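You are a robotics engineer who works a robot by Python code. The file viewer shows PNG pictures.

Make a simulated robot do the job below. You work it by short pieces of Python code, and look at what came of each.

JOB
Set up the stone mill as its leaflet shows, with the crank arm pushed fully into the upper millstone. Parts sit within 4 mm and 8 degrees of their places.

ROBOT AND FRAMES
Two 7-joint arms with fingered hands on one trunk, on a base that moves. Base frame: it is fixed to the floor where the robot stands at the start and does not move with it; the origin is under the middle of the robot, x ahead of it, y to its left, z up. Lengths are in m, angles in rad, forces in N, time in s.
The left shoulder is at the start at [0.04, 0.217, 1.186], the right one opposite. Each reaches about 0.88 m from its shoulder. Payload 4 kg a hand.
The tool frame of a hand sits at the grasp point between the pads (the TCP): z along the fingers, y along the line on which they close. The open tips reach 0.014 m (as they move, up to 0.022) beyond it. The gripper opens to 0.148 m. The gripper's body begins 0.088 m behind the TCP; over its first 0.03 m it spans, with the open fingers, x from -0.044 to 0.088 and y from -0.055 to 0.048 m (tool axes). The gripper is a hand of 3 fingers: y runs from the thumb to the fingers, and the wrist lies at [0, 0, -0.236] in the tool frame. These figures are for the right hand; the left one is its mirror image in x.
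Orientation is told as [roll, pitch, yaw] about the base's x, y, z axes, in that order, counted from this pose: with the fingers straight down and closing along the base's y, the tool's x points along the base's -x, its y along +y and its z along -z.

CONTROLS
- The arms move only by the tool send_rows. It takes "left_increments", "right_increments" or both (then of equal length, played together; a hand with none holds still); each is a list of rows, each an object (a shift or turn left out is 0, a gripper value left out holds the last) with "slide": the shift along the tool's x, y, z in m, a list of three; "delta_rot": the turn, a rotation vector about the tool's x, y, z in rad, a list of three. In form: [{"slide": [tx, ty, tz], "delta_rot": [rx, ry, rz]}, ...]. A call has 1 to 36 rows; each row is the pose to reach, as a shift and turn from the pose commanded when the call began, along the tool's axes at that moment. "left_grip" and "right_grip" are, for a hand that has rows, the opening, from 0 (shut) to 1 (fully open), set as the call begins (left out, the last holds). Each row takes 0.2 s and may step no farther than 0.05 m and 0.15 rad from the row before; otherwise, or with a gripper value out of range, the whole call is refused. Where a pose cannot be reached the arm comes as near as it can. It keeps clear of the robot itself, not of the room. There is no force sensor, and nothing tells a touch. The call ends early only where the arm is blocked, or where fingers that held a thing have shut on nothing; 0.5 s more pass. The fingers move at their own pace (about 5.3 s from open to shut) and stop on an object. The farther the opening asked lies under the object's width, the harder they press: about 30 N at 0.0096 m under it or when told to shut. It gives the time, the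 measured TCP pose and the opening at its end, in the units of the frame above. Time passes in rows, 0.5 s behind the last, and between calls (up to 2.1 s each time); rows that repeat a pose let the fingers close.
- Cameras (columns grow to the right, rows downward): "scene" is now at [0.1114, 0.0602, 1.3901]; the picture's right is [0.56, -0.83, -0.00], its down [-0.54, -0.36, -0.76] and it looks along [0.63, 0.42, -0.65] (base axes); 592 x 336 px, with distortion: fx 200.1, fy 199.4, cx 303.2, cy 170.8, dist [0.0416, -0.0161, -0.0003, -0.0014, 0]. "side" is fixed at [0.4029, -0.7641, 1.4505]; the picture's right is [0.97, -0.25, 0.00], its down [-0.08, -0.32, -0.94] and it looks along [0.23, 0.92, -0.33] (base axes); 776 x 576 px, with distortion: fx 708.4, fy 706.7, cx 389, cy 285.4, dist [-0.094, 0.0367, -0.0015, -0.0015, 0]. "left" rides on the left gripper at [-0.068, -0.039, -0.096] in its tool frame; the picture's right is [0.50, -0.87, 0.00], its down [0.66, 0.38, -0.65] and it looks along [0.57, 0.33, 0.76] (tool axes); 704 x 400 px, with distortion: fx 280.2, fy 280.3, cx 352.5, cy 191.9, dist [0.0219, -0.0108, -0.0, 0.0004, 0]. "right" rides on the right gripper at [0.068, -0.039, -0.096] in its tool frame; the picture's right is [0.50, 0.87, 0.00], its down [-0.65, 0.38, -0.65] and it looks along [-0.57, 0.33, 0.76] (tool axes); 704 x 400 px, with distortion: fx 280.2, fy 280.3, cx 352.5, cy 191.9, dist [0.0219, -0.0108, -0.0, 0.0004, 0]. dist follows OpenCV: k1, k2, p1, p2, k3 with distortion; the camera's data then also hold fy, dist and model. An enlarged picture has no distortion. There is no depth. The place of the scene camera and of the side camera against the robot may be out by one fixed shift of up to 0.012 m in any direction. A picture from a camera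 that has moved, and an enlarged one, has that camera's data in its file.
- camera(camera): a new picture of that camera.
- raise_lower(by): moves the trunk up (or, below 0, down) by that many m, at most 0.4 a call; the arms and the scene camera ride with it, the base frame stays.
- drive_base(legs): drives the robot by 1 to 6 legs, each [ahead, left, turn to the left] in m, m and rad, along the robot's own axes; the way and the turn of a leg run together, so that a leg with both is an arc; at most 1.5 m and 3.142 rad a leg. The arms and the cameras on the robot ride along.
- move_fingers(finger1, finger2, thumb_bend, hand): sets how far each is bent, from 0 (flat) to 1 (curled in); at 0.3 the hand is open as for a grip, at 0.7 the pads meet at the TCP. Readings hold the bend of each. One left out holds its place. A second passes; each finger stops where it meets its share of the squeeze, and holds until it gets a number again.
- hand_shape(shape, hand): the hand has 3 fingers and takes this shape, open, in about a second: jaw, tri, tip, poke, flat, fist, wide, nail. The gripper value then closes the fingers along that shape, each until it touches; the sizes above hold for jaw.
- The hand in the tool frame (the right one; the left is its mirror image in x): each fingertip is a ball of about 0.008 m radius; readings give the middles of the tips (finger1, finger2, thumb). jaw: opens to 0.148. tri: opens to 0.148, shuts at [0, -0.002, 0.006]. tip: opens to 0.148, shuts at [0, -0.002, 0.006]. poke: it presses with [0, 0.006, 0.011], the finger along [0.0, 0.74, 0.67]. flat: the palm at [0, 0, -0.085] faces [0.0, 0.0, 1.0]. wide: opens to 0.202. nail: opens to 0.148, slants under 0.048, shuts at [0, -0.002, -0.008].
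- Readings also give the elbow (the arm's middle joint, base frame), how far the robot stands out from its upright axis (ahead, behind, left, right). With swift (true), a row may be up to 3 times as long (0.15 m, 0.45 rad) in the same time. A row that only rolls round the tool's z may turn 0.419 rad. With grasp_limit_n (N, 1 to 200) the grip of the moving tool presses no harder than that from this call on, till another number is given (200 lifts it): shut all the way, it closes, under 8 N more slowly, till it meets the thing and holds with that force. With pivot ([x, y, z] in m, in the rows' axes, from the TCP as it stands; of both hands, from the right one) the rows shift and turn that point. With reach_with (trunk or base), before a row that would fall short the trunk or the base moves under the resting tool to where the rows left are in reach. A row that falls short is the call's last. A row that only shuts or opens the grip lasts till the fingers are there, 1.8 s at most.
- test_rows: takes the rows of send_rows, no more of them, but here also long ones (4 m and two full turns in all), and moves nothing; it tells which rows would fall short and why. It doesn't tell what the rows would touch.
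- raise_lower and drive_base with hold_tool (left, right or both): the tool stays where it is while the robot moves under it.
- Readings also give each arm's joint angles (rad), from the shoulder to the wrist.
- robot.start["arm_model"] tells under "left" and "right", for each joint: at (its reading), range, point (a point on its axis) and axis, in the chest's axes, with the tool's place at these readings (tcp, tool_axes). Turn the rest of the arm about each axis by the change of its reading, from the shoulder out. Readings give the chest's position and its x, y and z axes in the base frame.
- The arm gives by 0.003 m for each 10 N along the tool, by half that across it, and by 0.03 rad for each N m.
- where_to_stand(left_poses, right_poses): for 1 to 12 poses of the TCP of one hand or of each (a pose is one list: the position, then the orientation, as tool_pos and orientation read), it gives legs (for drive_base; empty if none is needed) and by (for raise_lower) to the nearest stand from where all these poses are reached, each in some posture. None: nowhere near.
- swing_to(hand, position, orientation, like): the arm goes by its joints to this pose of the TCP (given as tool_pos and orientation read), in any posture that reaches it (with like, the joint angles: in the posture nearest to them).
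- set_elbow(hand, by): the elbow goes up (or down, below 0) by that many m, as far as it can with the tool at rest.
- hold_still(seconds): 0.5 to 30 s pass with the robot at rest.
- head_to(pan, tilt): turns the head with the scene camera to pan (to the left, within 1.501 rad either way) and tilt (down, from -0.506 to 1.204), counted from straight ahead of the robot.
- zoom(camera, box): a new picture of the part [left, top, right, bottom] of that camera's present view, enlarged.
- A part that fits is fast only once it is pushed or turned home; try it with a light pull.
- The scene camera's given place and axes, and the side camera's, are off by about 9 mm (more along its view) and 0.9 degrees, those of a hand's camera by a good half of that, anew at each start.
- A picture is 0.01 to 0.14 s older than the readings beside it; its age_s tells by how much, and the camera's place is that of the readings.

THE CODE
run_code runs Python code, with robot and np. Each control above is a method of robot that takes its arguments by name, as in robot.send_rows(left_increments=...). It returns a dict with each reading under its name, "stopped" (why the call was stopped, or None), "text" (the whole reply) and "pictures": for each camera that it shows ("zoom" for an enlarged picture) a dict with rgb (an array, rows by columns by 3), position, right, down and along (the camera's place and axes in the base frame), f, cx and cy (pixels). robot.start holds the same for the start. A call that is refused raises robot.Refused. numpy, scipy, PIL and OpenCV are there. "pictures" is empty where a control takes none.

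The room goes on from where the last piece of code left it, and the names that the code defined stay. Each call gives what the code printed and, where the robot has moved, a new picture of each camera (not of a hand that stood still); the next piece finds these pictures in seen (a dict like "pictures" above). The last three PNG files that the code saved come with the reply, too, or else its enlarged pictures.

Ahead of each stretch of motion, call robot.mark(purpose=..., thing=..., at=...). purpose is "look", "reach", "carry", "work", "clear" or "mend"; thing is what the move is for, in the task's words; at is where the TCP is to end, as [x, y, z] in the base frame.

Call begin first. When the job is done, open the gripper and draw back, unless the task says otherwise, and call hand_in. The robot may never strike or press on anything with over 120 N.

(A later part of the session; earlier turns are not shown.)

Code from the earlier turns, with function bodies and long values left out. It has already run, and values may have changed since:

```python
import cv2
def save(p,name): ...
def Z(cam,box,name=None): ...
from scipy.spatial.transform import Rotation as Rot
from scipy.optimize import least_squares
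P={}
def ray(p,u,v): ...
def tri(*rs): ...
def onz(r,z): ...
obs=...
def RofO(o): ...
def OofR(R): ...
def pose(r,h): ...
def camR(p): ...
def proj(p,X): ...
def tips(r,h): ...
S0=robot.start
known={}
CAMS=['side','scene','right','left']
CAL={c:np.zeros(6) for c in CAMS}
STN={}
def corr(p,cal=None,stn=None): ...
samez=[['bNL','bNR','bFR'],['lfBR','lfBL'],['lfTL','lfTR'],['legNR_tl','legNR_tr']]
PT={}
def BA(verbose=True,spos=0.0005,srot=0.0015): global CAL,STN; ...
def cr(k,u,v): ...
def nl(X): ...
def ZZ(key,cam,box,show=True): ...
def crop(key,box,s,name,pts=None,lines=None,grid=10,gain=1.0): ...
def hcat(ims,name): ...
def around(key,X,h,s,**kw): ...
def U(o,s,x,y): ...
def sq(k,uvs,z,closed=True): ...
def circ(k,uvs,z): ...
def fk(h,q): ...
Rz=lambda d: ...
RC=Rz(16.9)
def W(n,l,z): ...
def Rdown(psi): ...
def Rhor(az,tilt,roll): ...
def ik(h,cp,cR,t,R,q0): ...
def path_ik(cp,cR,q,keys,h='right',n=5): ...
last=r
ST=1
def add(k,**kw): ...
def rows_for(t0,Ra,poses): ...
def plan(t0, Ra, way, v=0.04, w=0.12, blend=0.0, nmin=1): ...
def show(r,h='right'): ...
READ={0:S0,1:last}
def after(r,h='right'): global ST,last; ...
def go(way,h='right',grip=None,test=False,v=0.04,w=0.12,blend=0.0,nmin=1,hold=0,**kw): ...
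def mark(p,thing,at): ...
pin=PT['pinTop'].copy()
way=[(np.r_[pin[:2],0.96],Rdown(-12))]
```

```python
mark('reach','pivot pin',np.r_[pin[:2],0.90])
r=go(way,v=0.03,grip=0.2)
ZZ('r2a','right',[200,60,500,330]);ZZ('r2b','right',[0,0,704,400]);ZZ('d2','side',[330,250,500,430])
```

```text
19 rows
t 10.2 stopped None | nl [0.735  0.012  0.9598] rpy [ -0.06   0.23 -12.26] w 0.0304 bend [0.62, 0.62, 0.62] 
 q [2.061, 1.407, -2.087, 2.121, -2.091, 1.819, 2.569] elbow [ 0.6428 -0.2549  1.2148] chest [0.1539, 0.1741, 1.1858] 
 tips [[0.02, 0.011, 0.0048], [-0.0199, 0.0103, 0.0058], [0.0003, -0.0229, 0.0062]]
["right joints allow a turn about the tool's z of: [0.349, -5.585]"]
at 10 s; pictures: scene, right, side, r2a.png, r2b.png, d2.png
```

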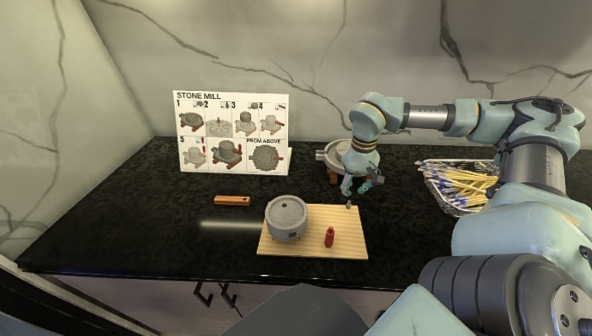

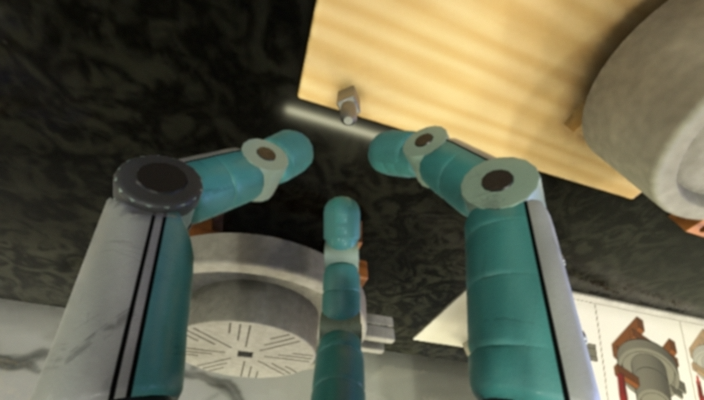

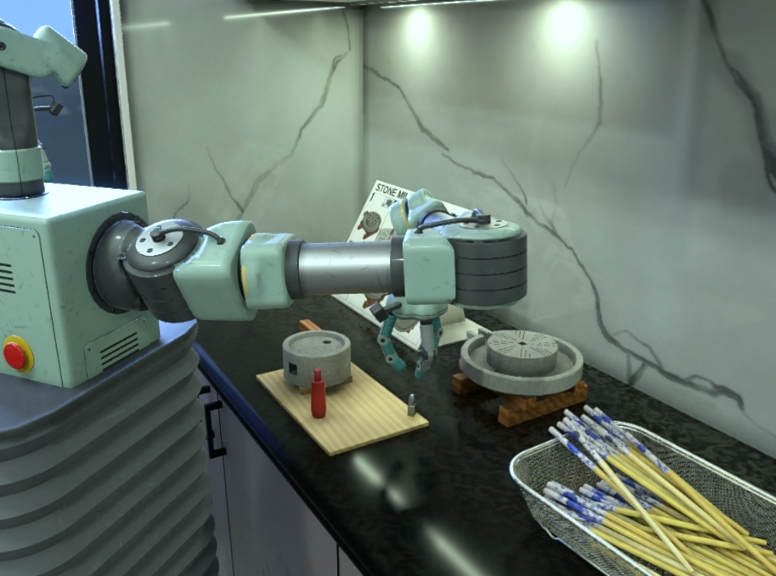

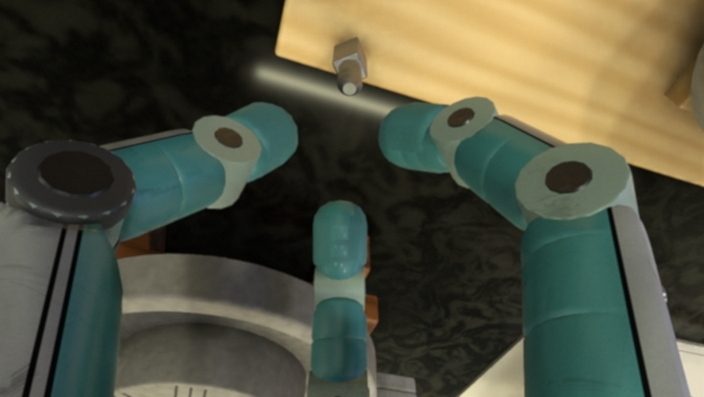

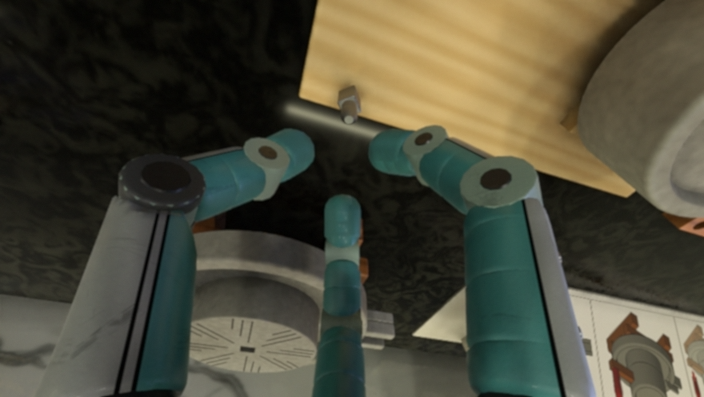

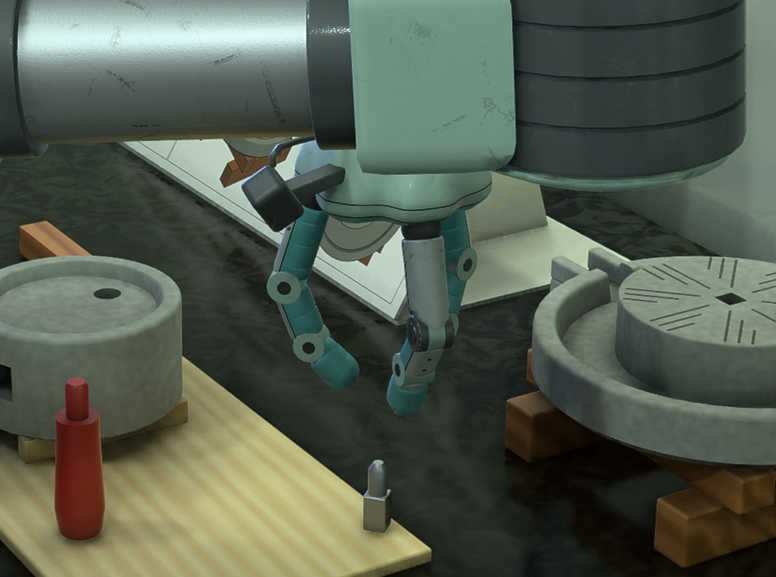

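```python
t_,R_=pose(S0,'right'); p_=S0['pictures']['right']
CT=R_.T@(p_['position']-t_); CRm=R_.T@camR(p_); print(CT,CRm)
def toolpose(p):
    R=camR(p)@CRm.T; return np.array(p['position'])-R@CT,R
t,R=toolpose(P['r2a']); print(nl(t),np.degrees(OofR(RC.T@R)))
def zat(key,cam,X,wd,show=False):
    full=robot.camera(camera=cam)['pictures'][cam]; full['cam']=cam
    Hh,Ww=full['rgb'].shape[:2]; u,v=proj(corr(full),X)[0]; hh=wd*Hh/Ww
    l=np.clip(u-wd/2,0,Ww-wd);tp=np.clip(v-hh/2,0,Hh-hh)
    return ZZ(key,cam,[l,tp,l+wd,tp+hh],show)
zat('r2c','right',PT['pinTop'],140);zat('r2d','right',PT['hole'],140);ZZ('r2e','right',[400,180,704,400],1)
hcat([around('r2c',PT['pinTop']-[0,0,.015],120,2,grid=20,pts=[PT['pinTop']]),around('r2c',PT['bFR'],60,4,grid=20,pts=[PT['bFR']]),around('r2d',PT['hole'],60,4,grid=20,pts=[PT['hole']])],'a.png')
zat('s2a','scene',PT['pinTop']+[0,0,.04],98,1)
```

```text
[ 0.066  -0.0397 -0.0969] [[ 0.501  -0.6536 -0.5674]
 [ 0.8655  0.3782  0.3285]
 [-0.0001 -0.6556  0.7551]]
[0.735  0.0125 0.9585] [ -0.2531   0.2268 -12.2212]
r2c origin 234 21 scale 2
r2c origin 39 19 scale 4
r2d origin 290 139 scale 4
at 10 s; pictures: r2e.png, a.png, s2a.png
```

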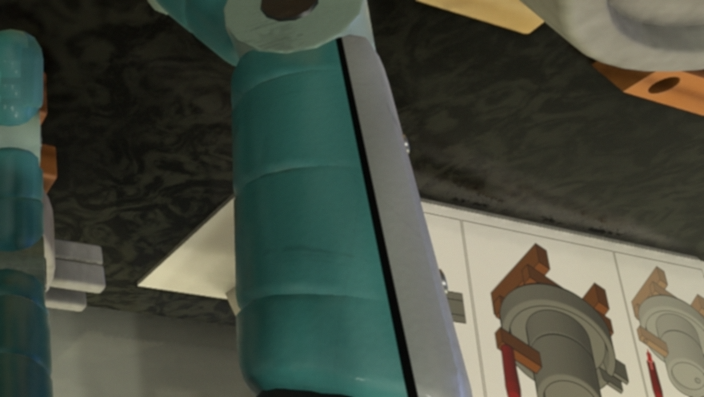

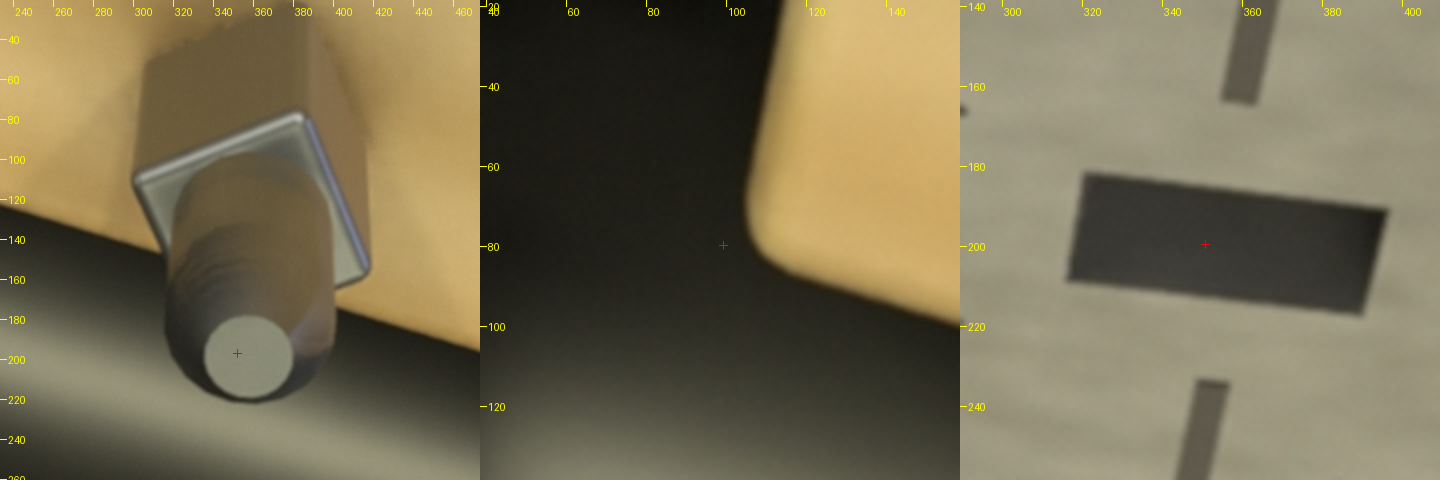

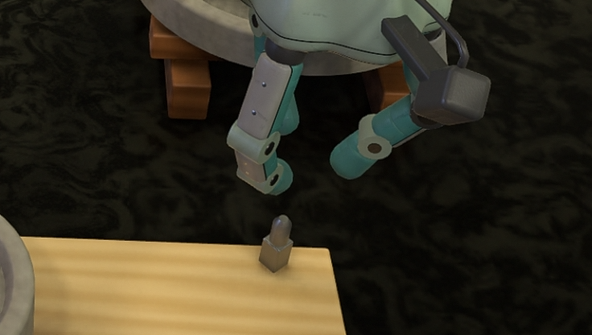

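```python
CT=np.array([0.0678,-0.0391,-0.096])
el=np.arctan2(0.655,0.756); hz=np.array([-np.cos(np.pi/6),0.5,0]); al=hz*np.sin(el)+np.array([0,0,np.cos(el)]); ri=np.array([0.5,np.cos(np.pi/6),0]); CRm=np.array([ri,np.cross(al,ri),al]).T
for k,s in(('rt1',0),('r1a',1),('r2a',2),('r2d',2)):
    t,R=toolpose(P[k]); t2,R2=pose(READ[s],'right'); a,b,_=fk('right',READ[s]['right_joint angles']); cR=np.array(READ[s]['chest axes']).T
    print(k,nl(t),nl(t2-t),nl(READ[s]['chest position']+cR@a-t),Rot.from_matrix(R.T@R2).as_rotvec(),Rot.from_matrix(R.T@cR@b).as_rotvec())
print(seen['right']['position'],P['r2a']['position'],P['r2d']['position'])
hc2=[U((290,139),4,*q) for q in [(123,171),(430,208),(404,317),(106,282)]]
add('r2c',pinTop=U((234,21),2,248.5,357)); add('r2d',hole=tuple(np.mean(hc2,0))); add('r2e',armhole=(664,85),bFL=(528,34))
add('s2a',pinTop=(283,218),bFR=(329,248.5))
BA(False); print(nl(PT['pinTop']),nl(PT['hole']),nl(PT['armhole']))
sq('r2d',hc2,PT['hole'][2]); sq('r2c',[U((234,21),2,*q) for q in [(131,178),(306,109),(372,274)]],PT['pinTop'][2]-.020,0)
print(STN)
```

```text
rt1 [ 0.3783 -0.0725  1.156 ] [-0.0017  0.001  -0.001 ] [-0.0075  0.0005  0.0017] [0.0006 0.0008 0.0011] [-0.0029 -0.0054  0.0001]
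r1a [0.4697 0.387  1.1568] [-0.0008  0.002  -0.0014] [-0.0031 -0.0027  0.0016] [-0.     -0.0004 -0.0005] [-0.0021 -0.0054  0.0016]
r2a [0.7368 0.0117 0.9595] [-0.0017  0.0003  0.0003] [-0.0037 -0.0039  0.0007] [-0.0028  0.0009  0.0018] [-0.0046  0.0001 -0.0007]
r2d [0.7368 0.0117 0.9595] [-0.0017  0.0003  0.0003] [-0.0037 -0.0039  0.0007] [-0.0028  0.0009  0.0018] [-0.0046  0.0001 -0.0007]
[0.6375 0.1812 1.0559] [0.6375 0.1812 1.0559] [0.6375 0.1812 1.0559]
side [-0.0028  0.0026  0.0061  0.0007  0.003  -0.0089] [0.0023 0.0017 0.0027 0.0017 0.0023 0.002 ]
scene [-0.0056  0.0036 -0.0089 -0.0164  0.0025 -0.0025] [0.0013 0.0012 0.0012 0.0025 0.0028 0.002 ]
right [ 0.0056 -0.0007  0.0036  0.0065  0.0033 -0.0033] [0.0011 0.0011 0.0013 0.0023 0.002  0.0019]
left [ 0.  0. -0. -0. -0. -0.] [0.0039 0.0038 0.0055 0.0055 0.0055 0.0055]
cost 15.99281672701912
[0.7329 0.0139 0.9032] [ 0.9405 -0.0125  0.9581] [0.7439 0.3592 0.8776]
r2d mean [ 0.9406 -0.0125  0.9581] len [0.0127 0.0128 0.0127 0.0127] ang [0.214  0.2469 0.0902 0.1268]
r2c mean [0.7311 0.0145 0.8832] len [0.0117 0.0115] ang [39.9908 39.7312]
{('right', 0): array([ 0.0001, -0.    , -0.    ,  0.0005, -0.    ,  0.    ]), ('right', 1): array([ 0.0001,  0.0001,  0.0001, -0.    ,  0.0005, -0.0004]), ('right', 2): array([-0.0001, -0.    , -0.    , -0.    , -0.0002,  0.0001]), ('scene', 0): array([-0.0002, -0.    ,  0.    ,  0.0003, -0.0005,  0.0006]), ('scene', 1): array([ 0.0001,  0.    , -0.    , -0.0004,  0.0002, -0.0006]), ('scene', 2): array([ 0.0001,  0.    , -0.    , -0.0002,  0.0004, -0.    ])}
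at 10 s; pictures: none, as the robot has not moved
```

```python
P['rt0']={**S0['pictures']['right'],'cam':'right','st':0}
TP={0:toolpose(P['rt1']),1:toolpose(P['r1a']),2:toolpose(P['r2a'])}
BS={0:'o',1:'o',2:'m'}
FD={'f1':(30,-60),'th':(-90,0),'f2':(150,240)}
HO=[('r2a','th','D',(228,137.5)),('r2a','f1','P',(569,177)),('r2a','f1','D',(461,117)),
('d2','f1','P',(284,288.5)),('d2','f1','D',(308,347.5)),('d2','f2','P',(467,264)),('d2','th','D',(398,369)),
('s2a','f1','P',(269,150)),('s2a','f1','D',(273,180)),('s2a','th','D',(374,147)),
('sd3','f1','P',(203,261)),('sd3','f1','D',(184,350)),('sd3','f2','P',(592,237)),('sd3','f2','D',(624,320)),
('sc3','f1','P',(181,183)),('sc3','f1','D',(136,246)),('sc3','th','D',(464,263)),
('rt0','th','D',(108,90)),('rt0','f1','D',(559,92)),('rt0','f1','P',(585,173)),('r1a','th','D',(187,129))]
def blob(k,uv,rad):
    a=P[k]['rgb'].astype(float)[...,1]; u,v=int(round(uv[0])),int(round(uv[1])); l,t=max(u-rad,0),max(v-rad,0); s=cv2.GaussianBlur(a[t:v+rad+1,l:u+rad+1],(0,0),.6)
    th_=s[v-t,u-l]+0.4*(np.percentile(s,85)-s[v-t,u-l]); n,lab=cv2.connectedComponents((s<th_).astype(np.uint8),connectivity=4); yy,xx=np.nonzero(lab==lab[v-t,u-l])
    return np.array([xx.mean()+l,yy.mean()+t])
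HO2=[]
for k,f,j,uv in HO:
    b=blob(k,uv,28 if P[k]['cam']=='right' else 14); ok=np.linalg.norm(b-uv)<1.8; HO2.append((k,f,j,tuple(b) if ok else uv))
HO=HO2
for n in ['rf1','rf2','rth','lf1','lf2','lth']: known[n]=(known[n][0],0.002)
HS=np.array([.011,.009, .068,-.045,.079,-.016, .05,-.04,.037,-.012])
def BA(verbose=False,spos=0.0003,srot=0.0008):
    global CAL,STN,HS
    names=[n for n in obs if len(obs[n])>1 or n in known]
    sts=sorted({(P[k]['cam'],P[k]['st']) for n in names for k in obs[n] if P[k]['cam']!='side'})
    X0=[known[n][0] if n in known else tri(*[ray(corr(P[c]),*uv) for c,uv in obs[n].items()])[0] for n in names]
    x0=np.concatenate([CAL[c] for c in CAMS]+[HS]+[np.zeros(6) for s in sts]+X0)
    bypic={}
    for i,n in enumerate(names):
        for k,uv in obs[n].items(): bypic.setdefault(k,[]).append((i,uv))
    def un(x):
        return {c:x[6*i:6*i+6] for i,c in enumerate(CAMS)},x[24:34],{s:x[34+6*i:40+6*i] for i,s in enumerate(sts)},x[34+6*len(sts):].reshape(-1,3)
    E=lambda d:np.array([np.cos(np.radians(d)),np.sin(np.radians(d)),0])
    def res(x,rep=False):
        cal,hs,stn,X=un(x); out=[]; cc={k:corr(P[k],cal,stn) for k in set(bypic)|{h[0] for h in HO}}
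        for k,l in bypic.items():
            Y=X[[i for i,_ in l]]; e=proj(cc[k],Y)-np.array([uv for _,uv in l])
            sg=np.hypot(0.7,0.00015*P[k]['f']/np.linalg.norm(Y-P[k]['position'],axis=1))[:,None]
            if rep:
                for (i,_),ee,s_ in zip(l,e,sg):
                    if np.linalg.norm(ee)>2.5*s_: print('  big',k,names[i],ee.round(1))
            out.append((e/sg).ravel())
        for k,f,j,uv in HO:
            st=P[k]['st'];t,R=TP[st]; o=2+(4 if BS[st]=='m' else 0)+(2 if j=='D' else 0)
            Y=t+R@(hs[o]*E(FD[f][0])+hs[int(j=='D')]*E(FD[f][1])+[0,0,hs[o+1]]); e=proj(cc[k],Y)[0]-uv
            sg=np.hypot(0.6,0.00015*P[k]['f']/np.linalg.norm(Y-P[k]['position']))
            if rep and np.linalg.norm(e)>2*sg: print('  hand',k,f,j,e.round(1))
            out.append(e/sg)
        for c in CAMS:
            s=1 if c in('side','scene') else 0.55
            out.append(cal[c]/(s*np.array([.007,.007,.01,.01,.01,.01])))
        for s in sts: out.append(stn[s]/np.array([spos]*3+[srot]*3))
        for i,n in enumerate(names):
            if n in known: out.append((X[i]-known[n][0])/known[n][1])
        for g in samez:
            z=np.array([X[names.index(n),2] for n in g if n in names]); out.append((z-z.mean())/0.0004)
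        return np.concatenate(out)
    s=least_squares(res,x0,loss='soft_l1',f_scale=2,x_scale=0.001,max_nfev=25)
    CAL,HS,STN,X=un(s.x); res(s.x,True)
    C=np.linalg.inv(s.jac.T@s.jac); sc,_,_,sX=un(np.sqrt(np.diag(C)))
    for i,n in enumerate(names):
        PT[n]=X[i]
        if verbose or n in('pinTop','hole','bFR'): print(n,nl(X[i]),sX[i])
    for c in CAMS[:3]: print(c,CAL[c],sc[c])
    print('cost',s.cost,HS)
BA()
```

```text
hand r2a th D [ -1.3 -13.1]
  hand r2a f1 D [-1.4  7.2]
  hand d2 f1 D [ 2.6 -2.4]
  hand d2 f2 P [-3.7  0.5]
  hand d2 th D [-0.7  7.2]
  hand s2a f1 P [-0.9 -1. ]
  hand s2a f1 D [-0.1 -3.5]
  hand s2a th D [1.9 6.9]
  hand rt0 f1 D [ 1.6 -0.8]
bFR [ 0.7455 -0.0219  0.8648] [0.0005 0.0004 0.001 ]
pinTop [0.7336 0.0112 0.903 ] [0.0004 0.0003 0.001 ]
hole [ 0.9409 -0.0161  0.9579] [0.0005 0.0004 0.001 ]
side [-0.0029  0.0024  0.0041 -0.0002  0.0051 -0.0067] [0.0012 0.0011 0.001  0.0008 0.0011 0.001 ]
scene [-0.0053  0.002  -0.0082 -0.018   0.0062 -0.0006] [0.0008 0.0008 0.0008 0.0011 0.0012 0.0011]
right [ 0.0045 -0.0001  0.0032  0.0092  0.0002 -0.0006] [0.0004 0.0006 0.0007 0.0011 0.001  0.0009]
cost 159.4410504081393 [ 0.0097  0.0085  0.0665 -0.0469  0.0782 -0.0146  0.0504 -0.0384  0.0365 -0.0082]
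at 10 s; pictures: none, as the robot has not moved
```

```python
def BA(verbose=False,spos=0.0003,srot=0.0008):
    global CAL,STN,HS,HD
    names=[n for n in obs if len(obs[n])>1 or n in known]
    sts=sorted({(P[k]['cam'],P[k]['st']) for n in names for k in obs[n] if P[k]['cam']!='side'})
    hk=sorted({(BS[P[k]['st']],f,j) for k,f,j,_ in HO})
    X0=[known[n][0] if n in known else tri(*[ray(corr(P[c]),*uv) for c,uv in obs[n].items()])[0] for n in names]
    x0=np.concatenate([CAL[c] for c in CAMS]+[HS,np.zeros(2*len(hk))]+[np.zeros(6) for s in sts]+X0); o1=34+2*len(hk)
    bypic={}
    for i,n in enumerate(names):
        for k,uv in obs[n].items(): bypic.setdefault(k,[]).append((i,uv))
    def un(x):
        return {c:x[6*i:6*i+6] for i,c in enumerate(CAMS)},x[24:34],{s:x[34+2*i:36+2*i] for i,s in enumerate(hk)},{s:x[o1+6*i:o1+6+6*i] for i,s in enumerate(sts)},x[o1+6*len(sts):].reshape(-1,3)
    E=lambda d:np.array([np.cos(np.radians(d)),np.sin(np.radians(d)),0])
    def res(x,rep=False):
        cal,hs,hd,stn,X=un(x); out=[]; cc={k:corr(P[k],cal,stn) for k in set(bypic)|{h[0] for h in HO}}
        for k,l in bypic.items():
            Y=X[[i for i,_ in l]]; e=proj(cc[k],Y)-np.array([uv for _,uv in l])
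            sg=np.hypot(0.7,0.00015*P[k]['f']/np.linalg.norm(Y-P[k]['position'],axis=1))[:,None]
            if rep:
                for (i,_),ee,s_ in zip(l,e,sg):
                    if np.linalg.norm(ee)>2.5*s_: print('  big',k,names[i],ee.round(1))
            out.append((e/sg).ravel())
        for k,f,j,uv in HO:
            st=P[k]['st'];t,R=TP[st]; o=2+(4 if BS[st]=='m' else 0)+(2 if j=='D' else 0); d=hd[(BS[st],f,j)]
            Y=t+R@((hs[o]+d[0])*E(FD[f][0])+hs[int(j=='D')]*E(FD[f][1])+[0,0,hs[o+1]+d[1]]); e=proj(cc[k],Y)[0]-uv
            sg=np.hypot(0.6,0.00015*P[k]['f']/np.linalg.norm(Y-P[k]['position']))
            if rep and np.linalg.norm(e)>2*sg: print('  hand',k,f,j,e.round(1))
            out.append(e/sg)
        for s in hk: out.append(hd[s]/(0.0015 if s[2]=='D' else 0.001))
        for c in CAMS:
            s=1 if c in('side','scene') else 0.55
            out.append(cal[c]/(s*np.array([.007,.007,.01,.01,.01,.01])))
        for s in sts: out.append(stn[s]/np.array([spos]*3+[srot]*3))
        for i,n in enumerate(names):
            if n in known: out.append((X[i]-known[n][0])/known[n][1])
        for g in samez:
            z=np.array([X[names.index(n),2] for n in g if n in names]); out.append((z-z.mean())/0.0004)
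        return np.concatenate(out)
    s=least_squares(res,x0,loss='soft_l1',f_scale=2,x_scale=0.001,max_nfev=25)
    CAL,HS,HD,STN,X=un(s.x); res(s.x,True)
    C=np.linalg.inv(s.jac.T@s.jac); sc,_,_,_,sX=un(np.sqrt(np.diag(C)))
    for i,n in enumerate(names):
        PT[n]=X[i]
        if verbose or n in('pinTop','hole','bFR'): print(n,nl(X[i]),sX[i])
    for c in CAMS[:3]: print(c,CAL[c],sc[c])
    print('cost',s.cost)
BA(); print(HS,HD)
```

```text
bFR [ 0.7457 -0.0195  0.8653] [0.0005 0.0006 0.001 ]
pinTop [0.7336 0.0135 0.9034] [0.0004 0.0005 0.001 ]
hole [ 0.9409 -0.0129  0.9584] [0.0006 0.0007 0.0011]
side [-0.0007  0.003   0.0069  0.0011  0.0019 -0.0092] [0.0013 0.0012 0.001  0.0008 0.0012 0.0011]
scene [-0.0054  0.0027 -0.0085 -0.0169  0.0029 -0.003 ] [0.0008 0.0008 0.0008 0.0011 0.0012 0.0012]
right [ 0.005   0.      0.0035  0.0076  0.0033 -0.0035] [0.0004 0.0007 0.0008 0.0011 0.0011 0.001 ]
cost 38.440342419895
[ 0.0087  0.008   0.0667 -0.0464  0.0781 -0.0142  0.052  -0.039   0.0359 -0.0096] {('m', 'f1', 'D'): array([0.0031, 0.0021]), ('m', 'f1', 'P'): array([-0.0002,  0.0001]), ('m', 'f2', 'P'): array([ 0.0002, -0.0001]), ('m', 'th', 'D'): array([-0.0031, -0.0021]), ('o', 'f1', 'D'): array([0.    , 0.0002]), ('o', 'f1', 'P'): array([0.0001, 0.0002]), ('o', 'f2', 'D'): array([ 0.0001, -0.0004]), ('o', 'f2', 'P'): array([-0.0001, -0.0002]), ('o', 'th', 'D'): array([-0.0001,  0.0002])}
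at 10 s; pictures: none, as the robot has not moved
```

```python
def cur(h='right'):
    if h=='right': return toolpose(robot.camera(camera='right')['pictures']['right'])
    return pose(last,h)
def after(r,h='right'):
    global last,ST
    last=r;ST+=1;READ[ST]=r;show(r,h); t,R=cur(); TP[ST]=(t,R); print(' ST',ST,'cam-derived',nl(t),np.degrees(OofR(RC.T@R)).round(2))
    ex=[l for l in r['text'].split('\n') if not l.startswith(('time','left_','right_','trunk','robot x','stands','chest','head'))]
    if ex: print(ex)
    return r
def go(way,h='right',grip=None,test=False,v=0.035,w=0.12,blend=0.0,nmin=1,hold=0,**kw):
    t0,Ra=cur(h); ps=plan(t0,Ra,way,v,w,blend,nmin); ps+= [ps[-1]]*hold
    rows=rows_for(t0,Ra,ps); a={h+'_increments':rows}
    if test:
        r=robot.test_rows(**a); print(len(rows),'rows:',r['text']); return r
    if grip is not None: a[h+'_grip']=grip
    print(len(rows),'rows'); return after(robot.send_rows(**a,**kw),h)
pin=PT['pinTop'].copy()
r=go([(pin+[0,0,0.02],Rdown(-12)),(pin+[0,0,-0.0032],Rdown(-12))],grip=0.14,v=0.015,blend=0.5)
zat('r3','right',pin-[0,0,.012],160,1);zat('d3','side',pin,129,1);zat('s3','scene',pin,98,1)
```

```text
6 rows
t 12.0 stopped None | nl [0.7316 0.0141 0.9028] rpy [  0.4   -0.17 -12.2 ] w 0.0199 bend [0.64, 0.64, 0.64] 
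 q [1.901, 1.401, -2.11, 2.135, -2.128, 1.616, 2.695] elbow [ 0.6477 -0.25    1.1962] chest [0.1539, 0.174, 1.1858] 
 tips [[0.0161, 0.009, 0.0061], [-0.0157, 0.0086, 0.0058], [0.0003, -0.0179, 0.006]]
 ST 3 cam-derived [0.7314 0.0126 0.9028] [  0.31  -0.06 -12.13]
["right joints allow a turn about the tool's z of: [0.349, -5.76]"]
at 12 s; pictures: scene, right, side, r3.png, d3.png, s3.png
```

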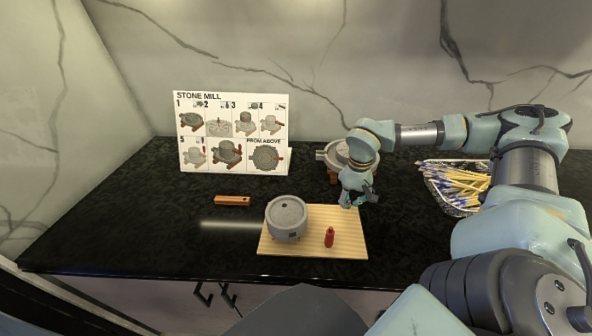

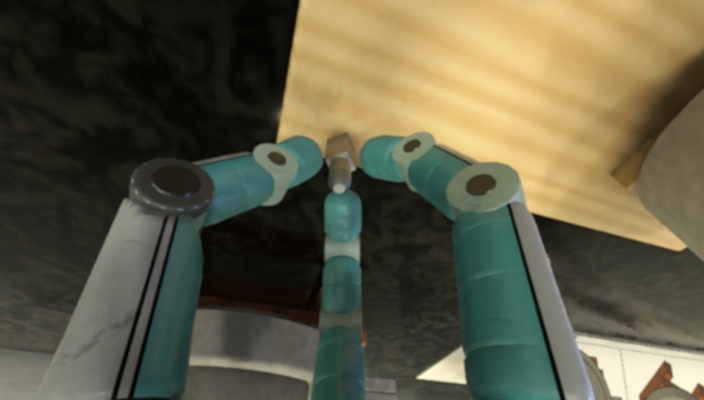

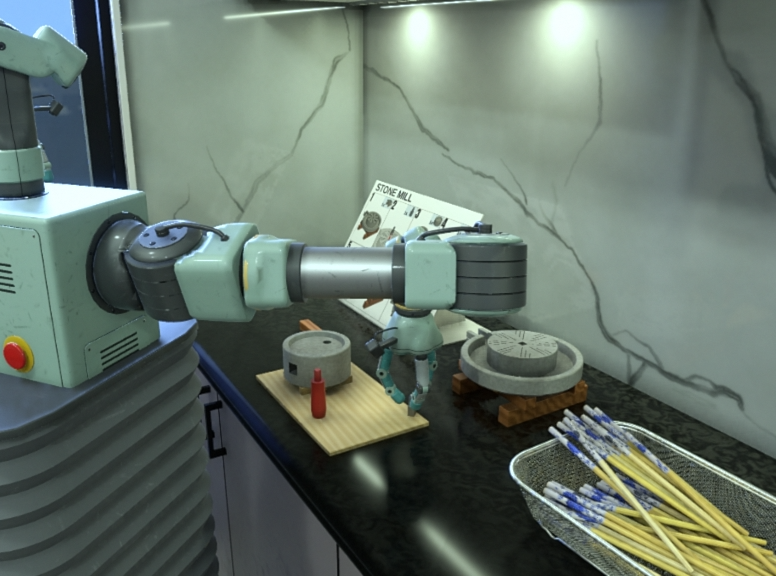

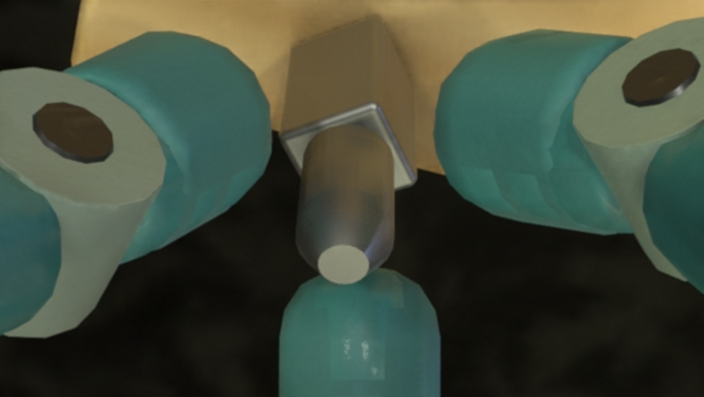

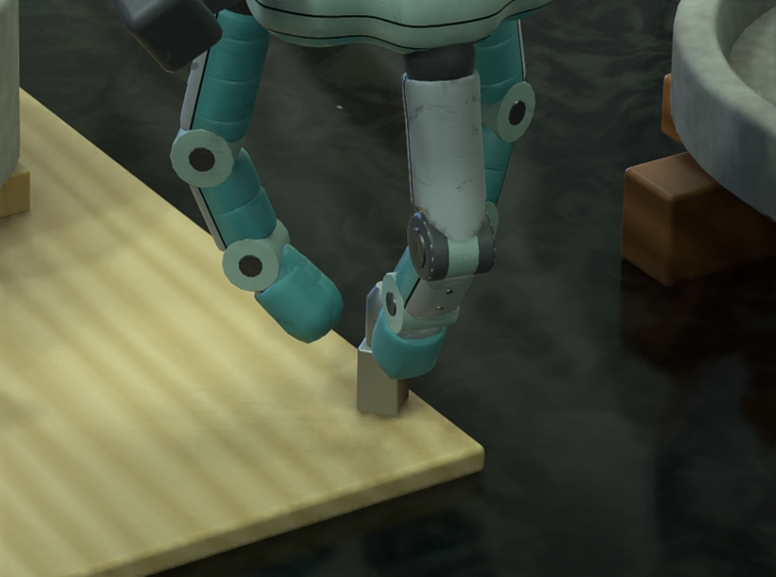

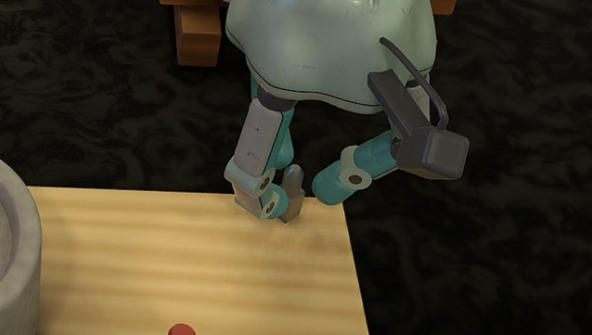

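```python
add('r3',pinTop=(343.5,264.5)); add('s3',pinTop=(295.5,168.5))
t,R=TP[3]
print(proj(corr(P['r3']),PT['pinTop']),proj(corr(P['s3']),PT['pinTop']))
print('pin from hand cam',nl(onz(cr('r3',343.5,264.5),PT['pinTop'][2])))
for nm,f,a in (('f1D','f1',[('r3',(661,77)),('d3',(250,265.5)),('s3',(270.5,207.5))]),('thD','th',[('r3',(74,132)),('d3',(391,304)),('s3',(355.5,179.5))]),('f1P','f1',[('d3',(201.5,159.5)),('s3',(264.5,183))])):
    X,e=tri(*[cr(k,*uv) for k,uv in a]); x=R.T@(X-t); an=np.radians(FD[f]); print(nm,e,'rho',x[:2]@[np.cos(an[0]),np.sin(an[0])],'lat',x[:2]@[np.cos(an[1]),np.sin(an[1])],'z',x[2])
# pin model fit
def pinpts(a=0.0118,hs=0.019,ht=0.039):
    c=np.array([[1,1],[-1,1],[-1,-1],[1,-1]])*a/2
    return {**{f'b{i}':np.r_[c[i],0] for i in range(4)},**{f't{i}':np.r_[c[i],hs] for i in range(4)},'top':np.array([0,0,ht])}
for nm,a in (('L',[('r3',(279,135)),('r2c',U((234,21),2,131,178)),('sd6',U((308,208),3,288,267))]),('M',[('r3',(376,101)),('r2c',U((234,21),2,306,109)),('sd6',U((308,208),3,166,245))]),('Mb',[('r3',(378,12)),('sd6',U((308,208),3,163,428))])):
    X,e=tri(*[cr(k,*uv) for k,uv in a]); print(nm,nl(X),e)
```

```text
[[349.4283 272.1806]] [[295.5614 167.728 ]]
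pin from hand cam [0.7328 0.0127 0.9034]
f1D [0.0006, 0.0002, 0.0004] rho 0.03486954959563842 lat 0.006841424900409363 z -0.00699178002838337
thD [0.0005, 0.0001, 0.0005] rho 0.028267867874191298 lat 0.007841483982447894 z -0.011500796896802185
f1P [0.0002, 0.0002] rho 0.048445754084933575 lat 0.007035859152672441 z -0.03802195813546058
L [0.7327 0.0051 0.8854] [0.0006, 0.0005, 0.0002]
M [0.7251 0.0138 0.8856] [0.0007, 0.0006, 0.0001]
Mb [0.7244 0.013  0.8673] [0.0003, 0.0003]
at 12 s; pictures: none, as the robot has not moved
```

```python
def rel(steps,h='right',grip=None,test=False,**kw):
    # steps: (dn,dl,dz) in mm, or with (rn,rl,rz) in degrees, from the pose at the call's start
    t0,Ra=cur(h); ps=[]
    for s in steps:
        s=np.r_[s,np.zeros(6-len(s))]; ps.append((t0+W(*s[:3])/1000,Rot.from_rotvec(W(*np.radians(s[3:]))).as_matrix()@Ra))
    a={h+'_increments':rows_for(t0,Ra,ps)}
    if test: print(robot.test_rows(**a)['text']); return
    if grip is not None: a[h+'_grip']=grip
    return after(robot.send_rows(**a,**kw),h)
def ramp(s,n,s0=None):
    s=np.array(s,float); s0=np.zeros(len(s)) if s0 is None else np.array(s0,float); return [s0+(s-s0)*(i+1)/n for i in range(n)]
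rel([(1.3,0,-1.4)])
rel([(0,0,0)],grip=0,grasp_limit_n=15)
zat('r5','right',pin-[0,0,.012],160,1);zat('d5','side',pin,129,1);zat('s5','scene',pin,98,1)
```

```text
t 12.8 stopped None | nl [0.731  0.0144 0.9013] rpy [  0.4   -0.17 -12.2 ] w 0.0199 bend [0.64, 0.64, 0.64] 
 q [1.895, 1.401, -2.112, 2.131, -2.128, 1.609, 2.695] elbow [ 0.6477 -0.2503  1.2003] chest [0.1539, 0.174, 1.1858] 
 tips [[0.0161, 0.009, 0.0061], [-0.0157, 0.0086, 0.0058], [0.0003, -0.0179, 0.006]]
 ST 4 cam-derived [0.7305 0.0124 0.9006] [  0.4   -0.1  -12.19]
["right joints allow a turn about the tool's z of: [0.349, -5.76]"]
t 14.0 stopped None | nl [0.7309 0.015  0.9009] rpy [  0.4   -0.17 -12.2 ] w 0.0062 bend [0.7, 0.69, 0.68] 
 q [1.894, 1.4, -2.112, 2.131, -2.128, 1.607, 2.697] elbow [ 0.6475 -0.2496  1.2002] chest [0.154, 0.1741, 1.1857] 
 tips [[0.0085, 0.0057, 0.0061], [-0.0091, 0.005, 0.0048], [-0.0002, -0.0098, 0.005]]
 ST 5 cam-derived [0.7322 0.0141 0.9013] [  0.38  -0.12 -12.22]
["right joints allow a turn about the tool's z of: [0.349, -5.76]"]
at 14 s; pictures: scene, right, side, r5.png, d5.png, s5.png
```

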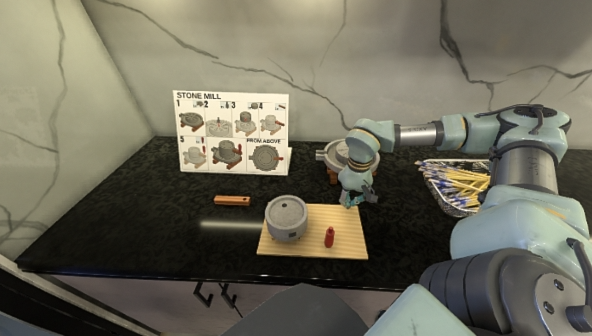

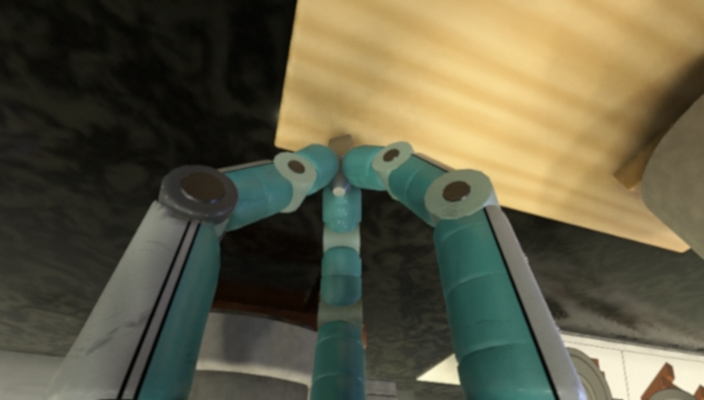

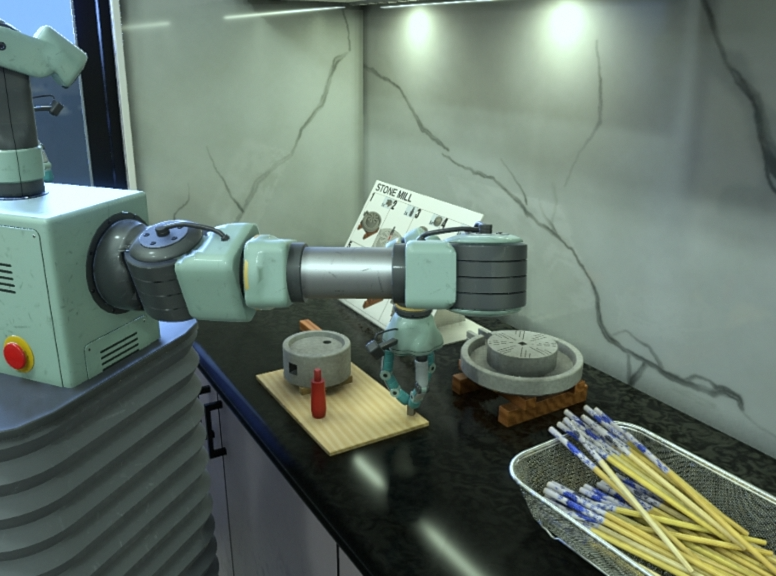

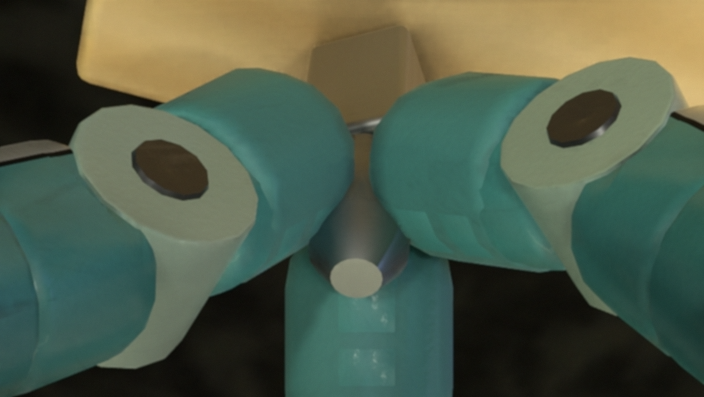

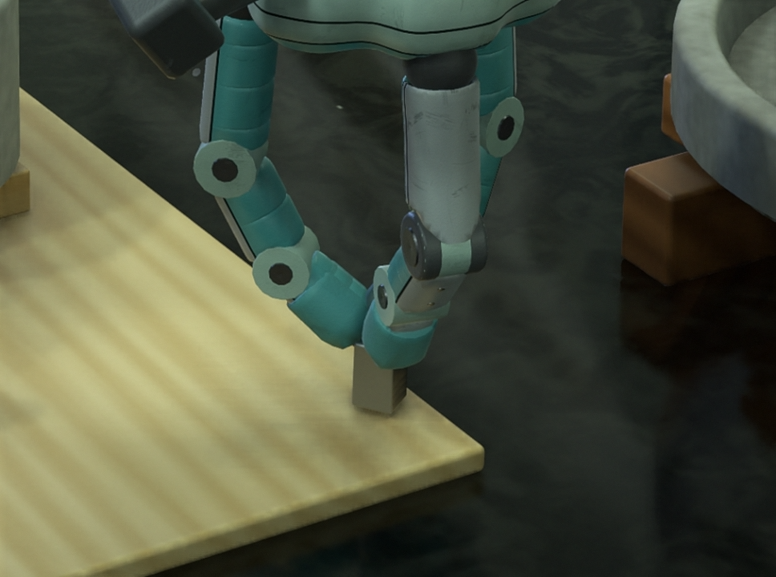

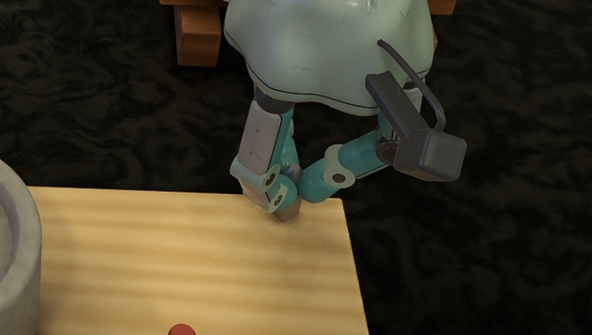

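```python
H=PT['hole'].copy(); t,R=cur()
way=[(t+[0,0,0.04],Rdown(-12)),(W(.79,.005,1.025),Rdown(-28)),(H+[0,0,.066],Rdown(-52)),(H+[0,0,.046],Rdown(-52))]
r=go(way,test=True,v=0.025,blend=1.0)
if 'every row is in reach' in r['text']:
    mark('carry','pivot pin',H+[0,0,.018]); go(way,v=0.025,blend=1.0)
    zat('r6','right',H+[0,0,.015],200,1);zat('d6','side',H+[0,0,.01],129,1);zat('s6','scene',H,98,1)
```

```text
14 rows: every row is in reach
right fingertips at the last pose, as now bent (base frame): [[0.899, 0.27, 0.999], [0.913, 0.26, 0.999], [0.897, 0.253, 0.999]]
14 rows
t 17.0 stopped stopped in row 12 (right hand): the held thing left the tool; the commanded pose is now the measured one | nl [ 0.9107 -0.0088  1.0205] rpy [  0.06  -0.06 -47.5 ] w 0.0004 bend [0.7, 0.7, 0.7] 
 q [2.018, 1.159, -2.014, 1.295, -2.025, 1.934, 2.534] elbow [ 0.6882 -0.1794  1.25  ] chest [0.1542, 0.1742, 1.1856] 
 tips [[0.0064, 0.0041, 0.0069], [-0.0064, 0.0042, 0.0074], [0.0005, -0.0082, 0.0069]]
 ST 6 cam-derived [ 0.9125 -0.0095  1.0206] [ -0.1   -0.01 -47.49]
["right joints allow a turn about the tool's z of: [0.524, -5.585]", 'stopped in row 12 (right hand): the held thing left the tool; the commanded pose is now the measured one']
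at 17 s; pictures: scene, right, side, r6.png, d6.png, s6.png
```

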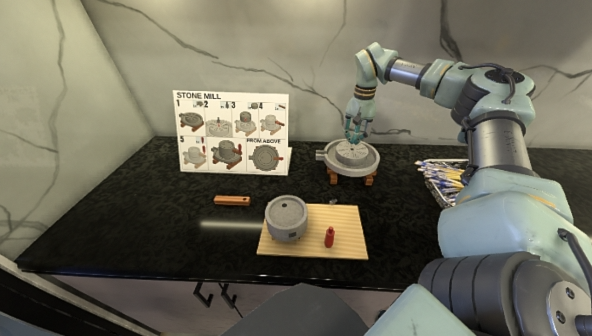

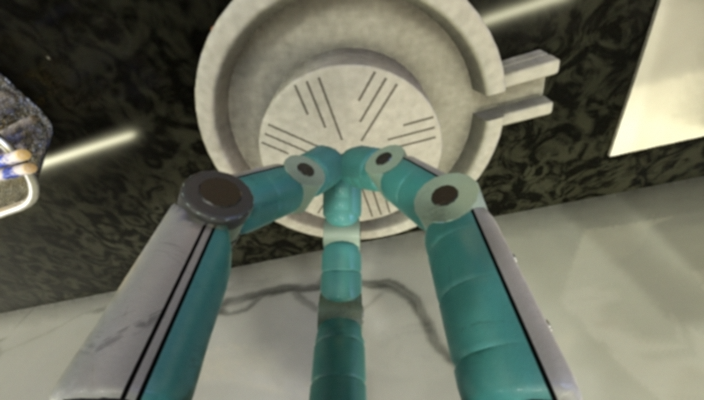

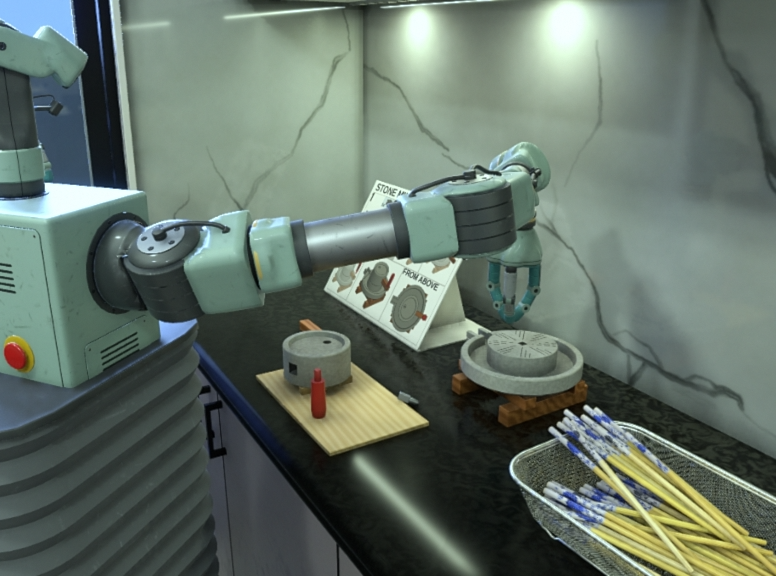

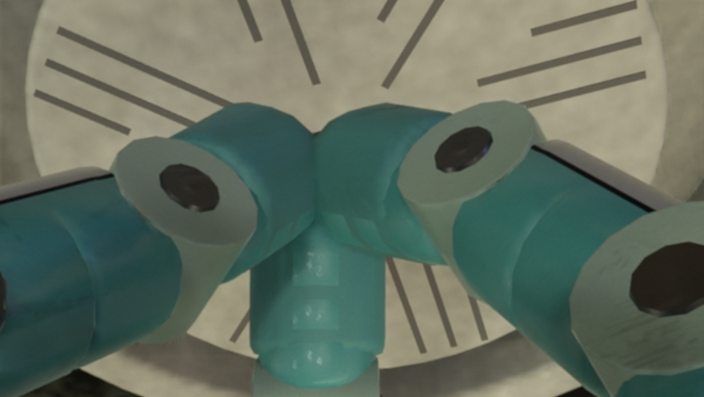

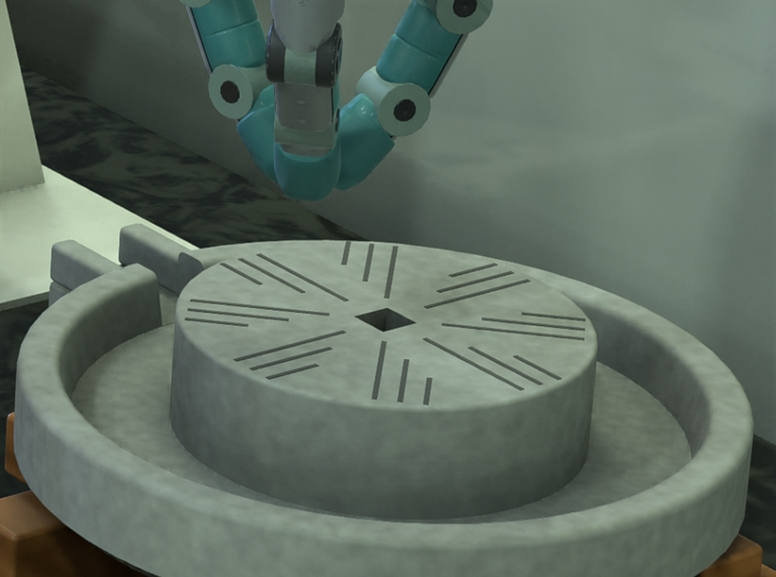

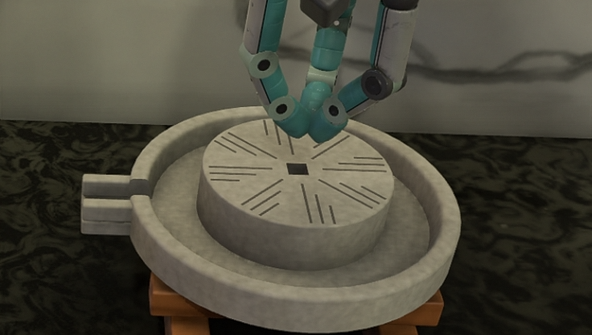

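```python
g=W(.77,.07,.865)
zat('d6b','side',g,129,1);zat('s6b','scene',g,98,1)
```

```text
at 17 s; pictures: d6b.png, s6b.png
```

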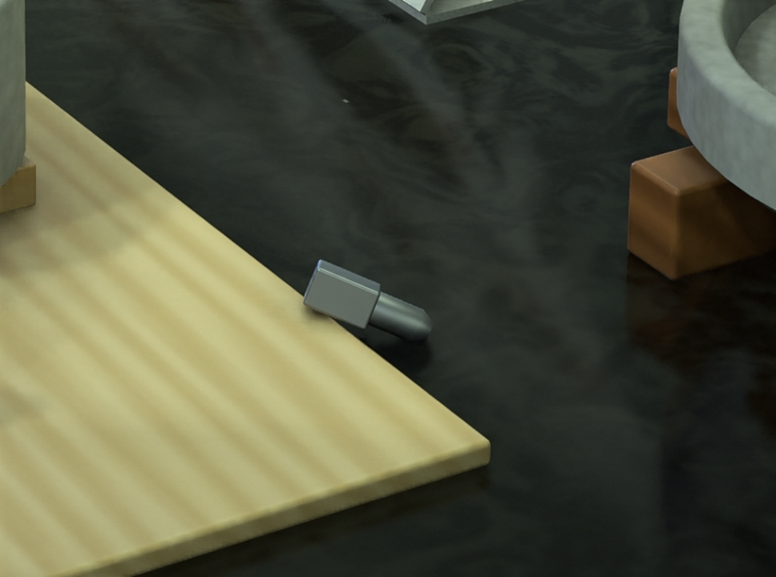

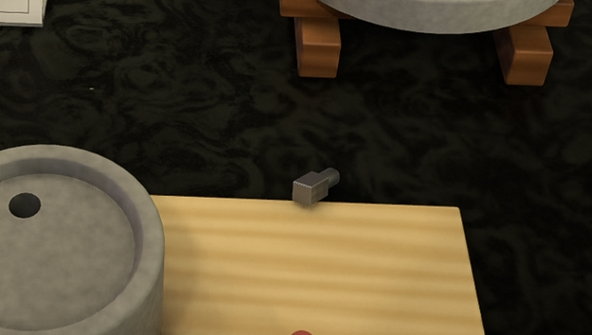

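```python
hcat([crop('d6b',(290,240,450,360),5,None,grid=20,gain=1.4),crop('s6b',(282,158,348,218),10,None,gain=1.6)],'a.png')
```

```text
at 17 s; pictures: a.png
```

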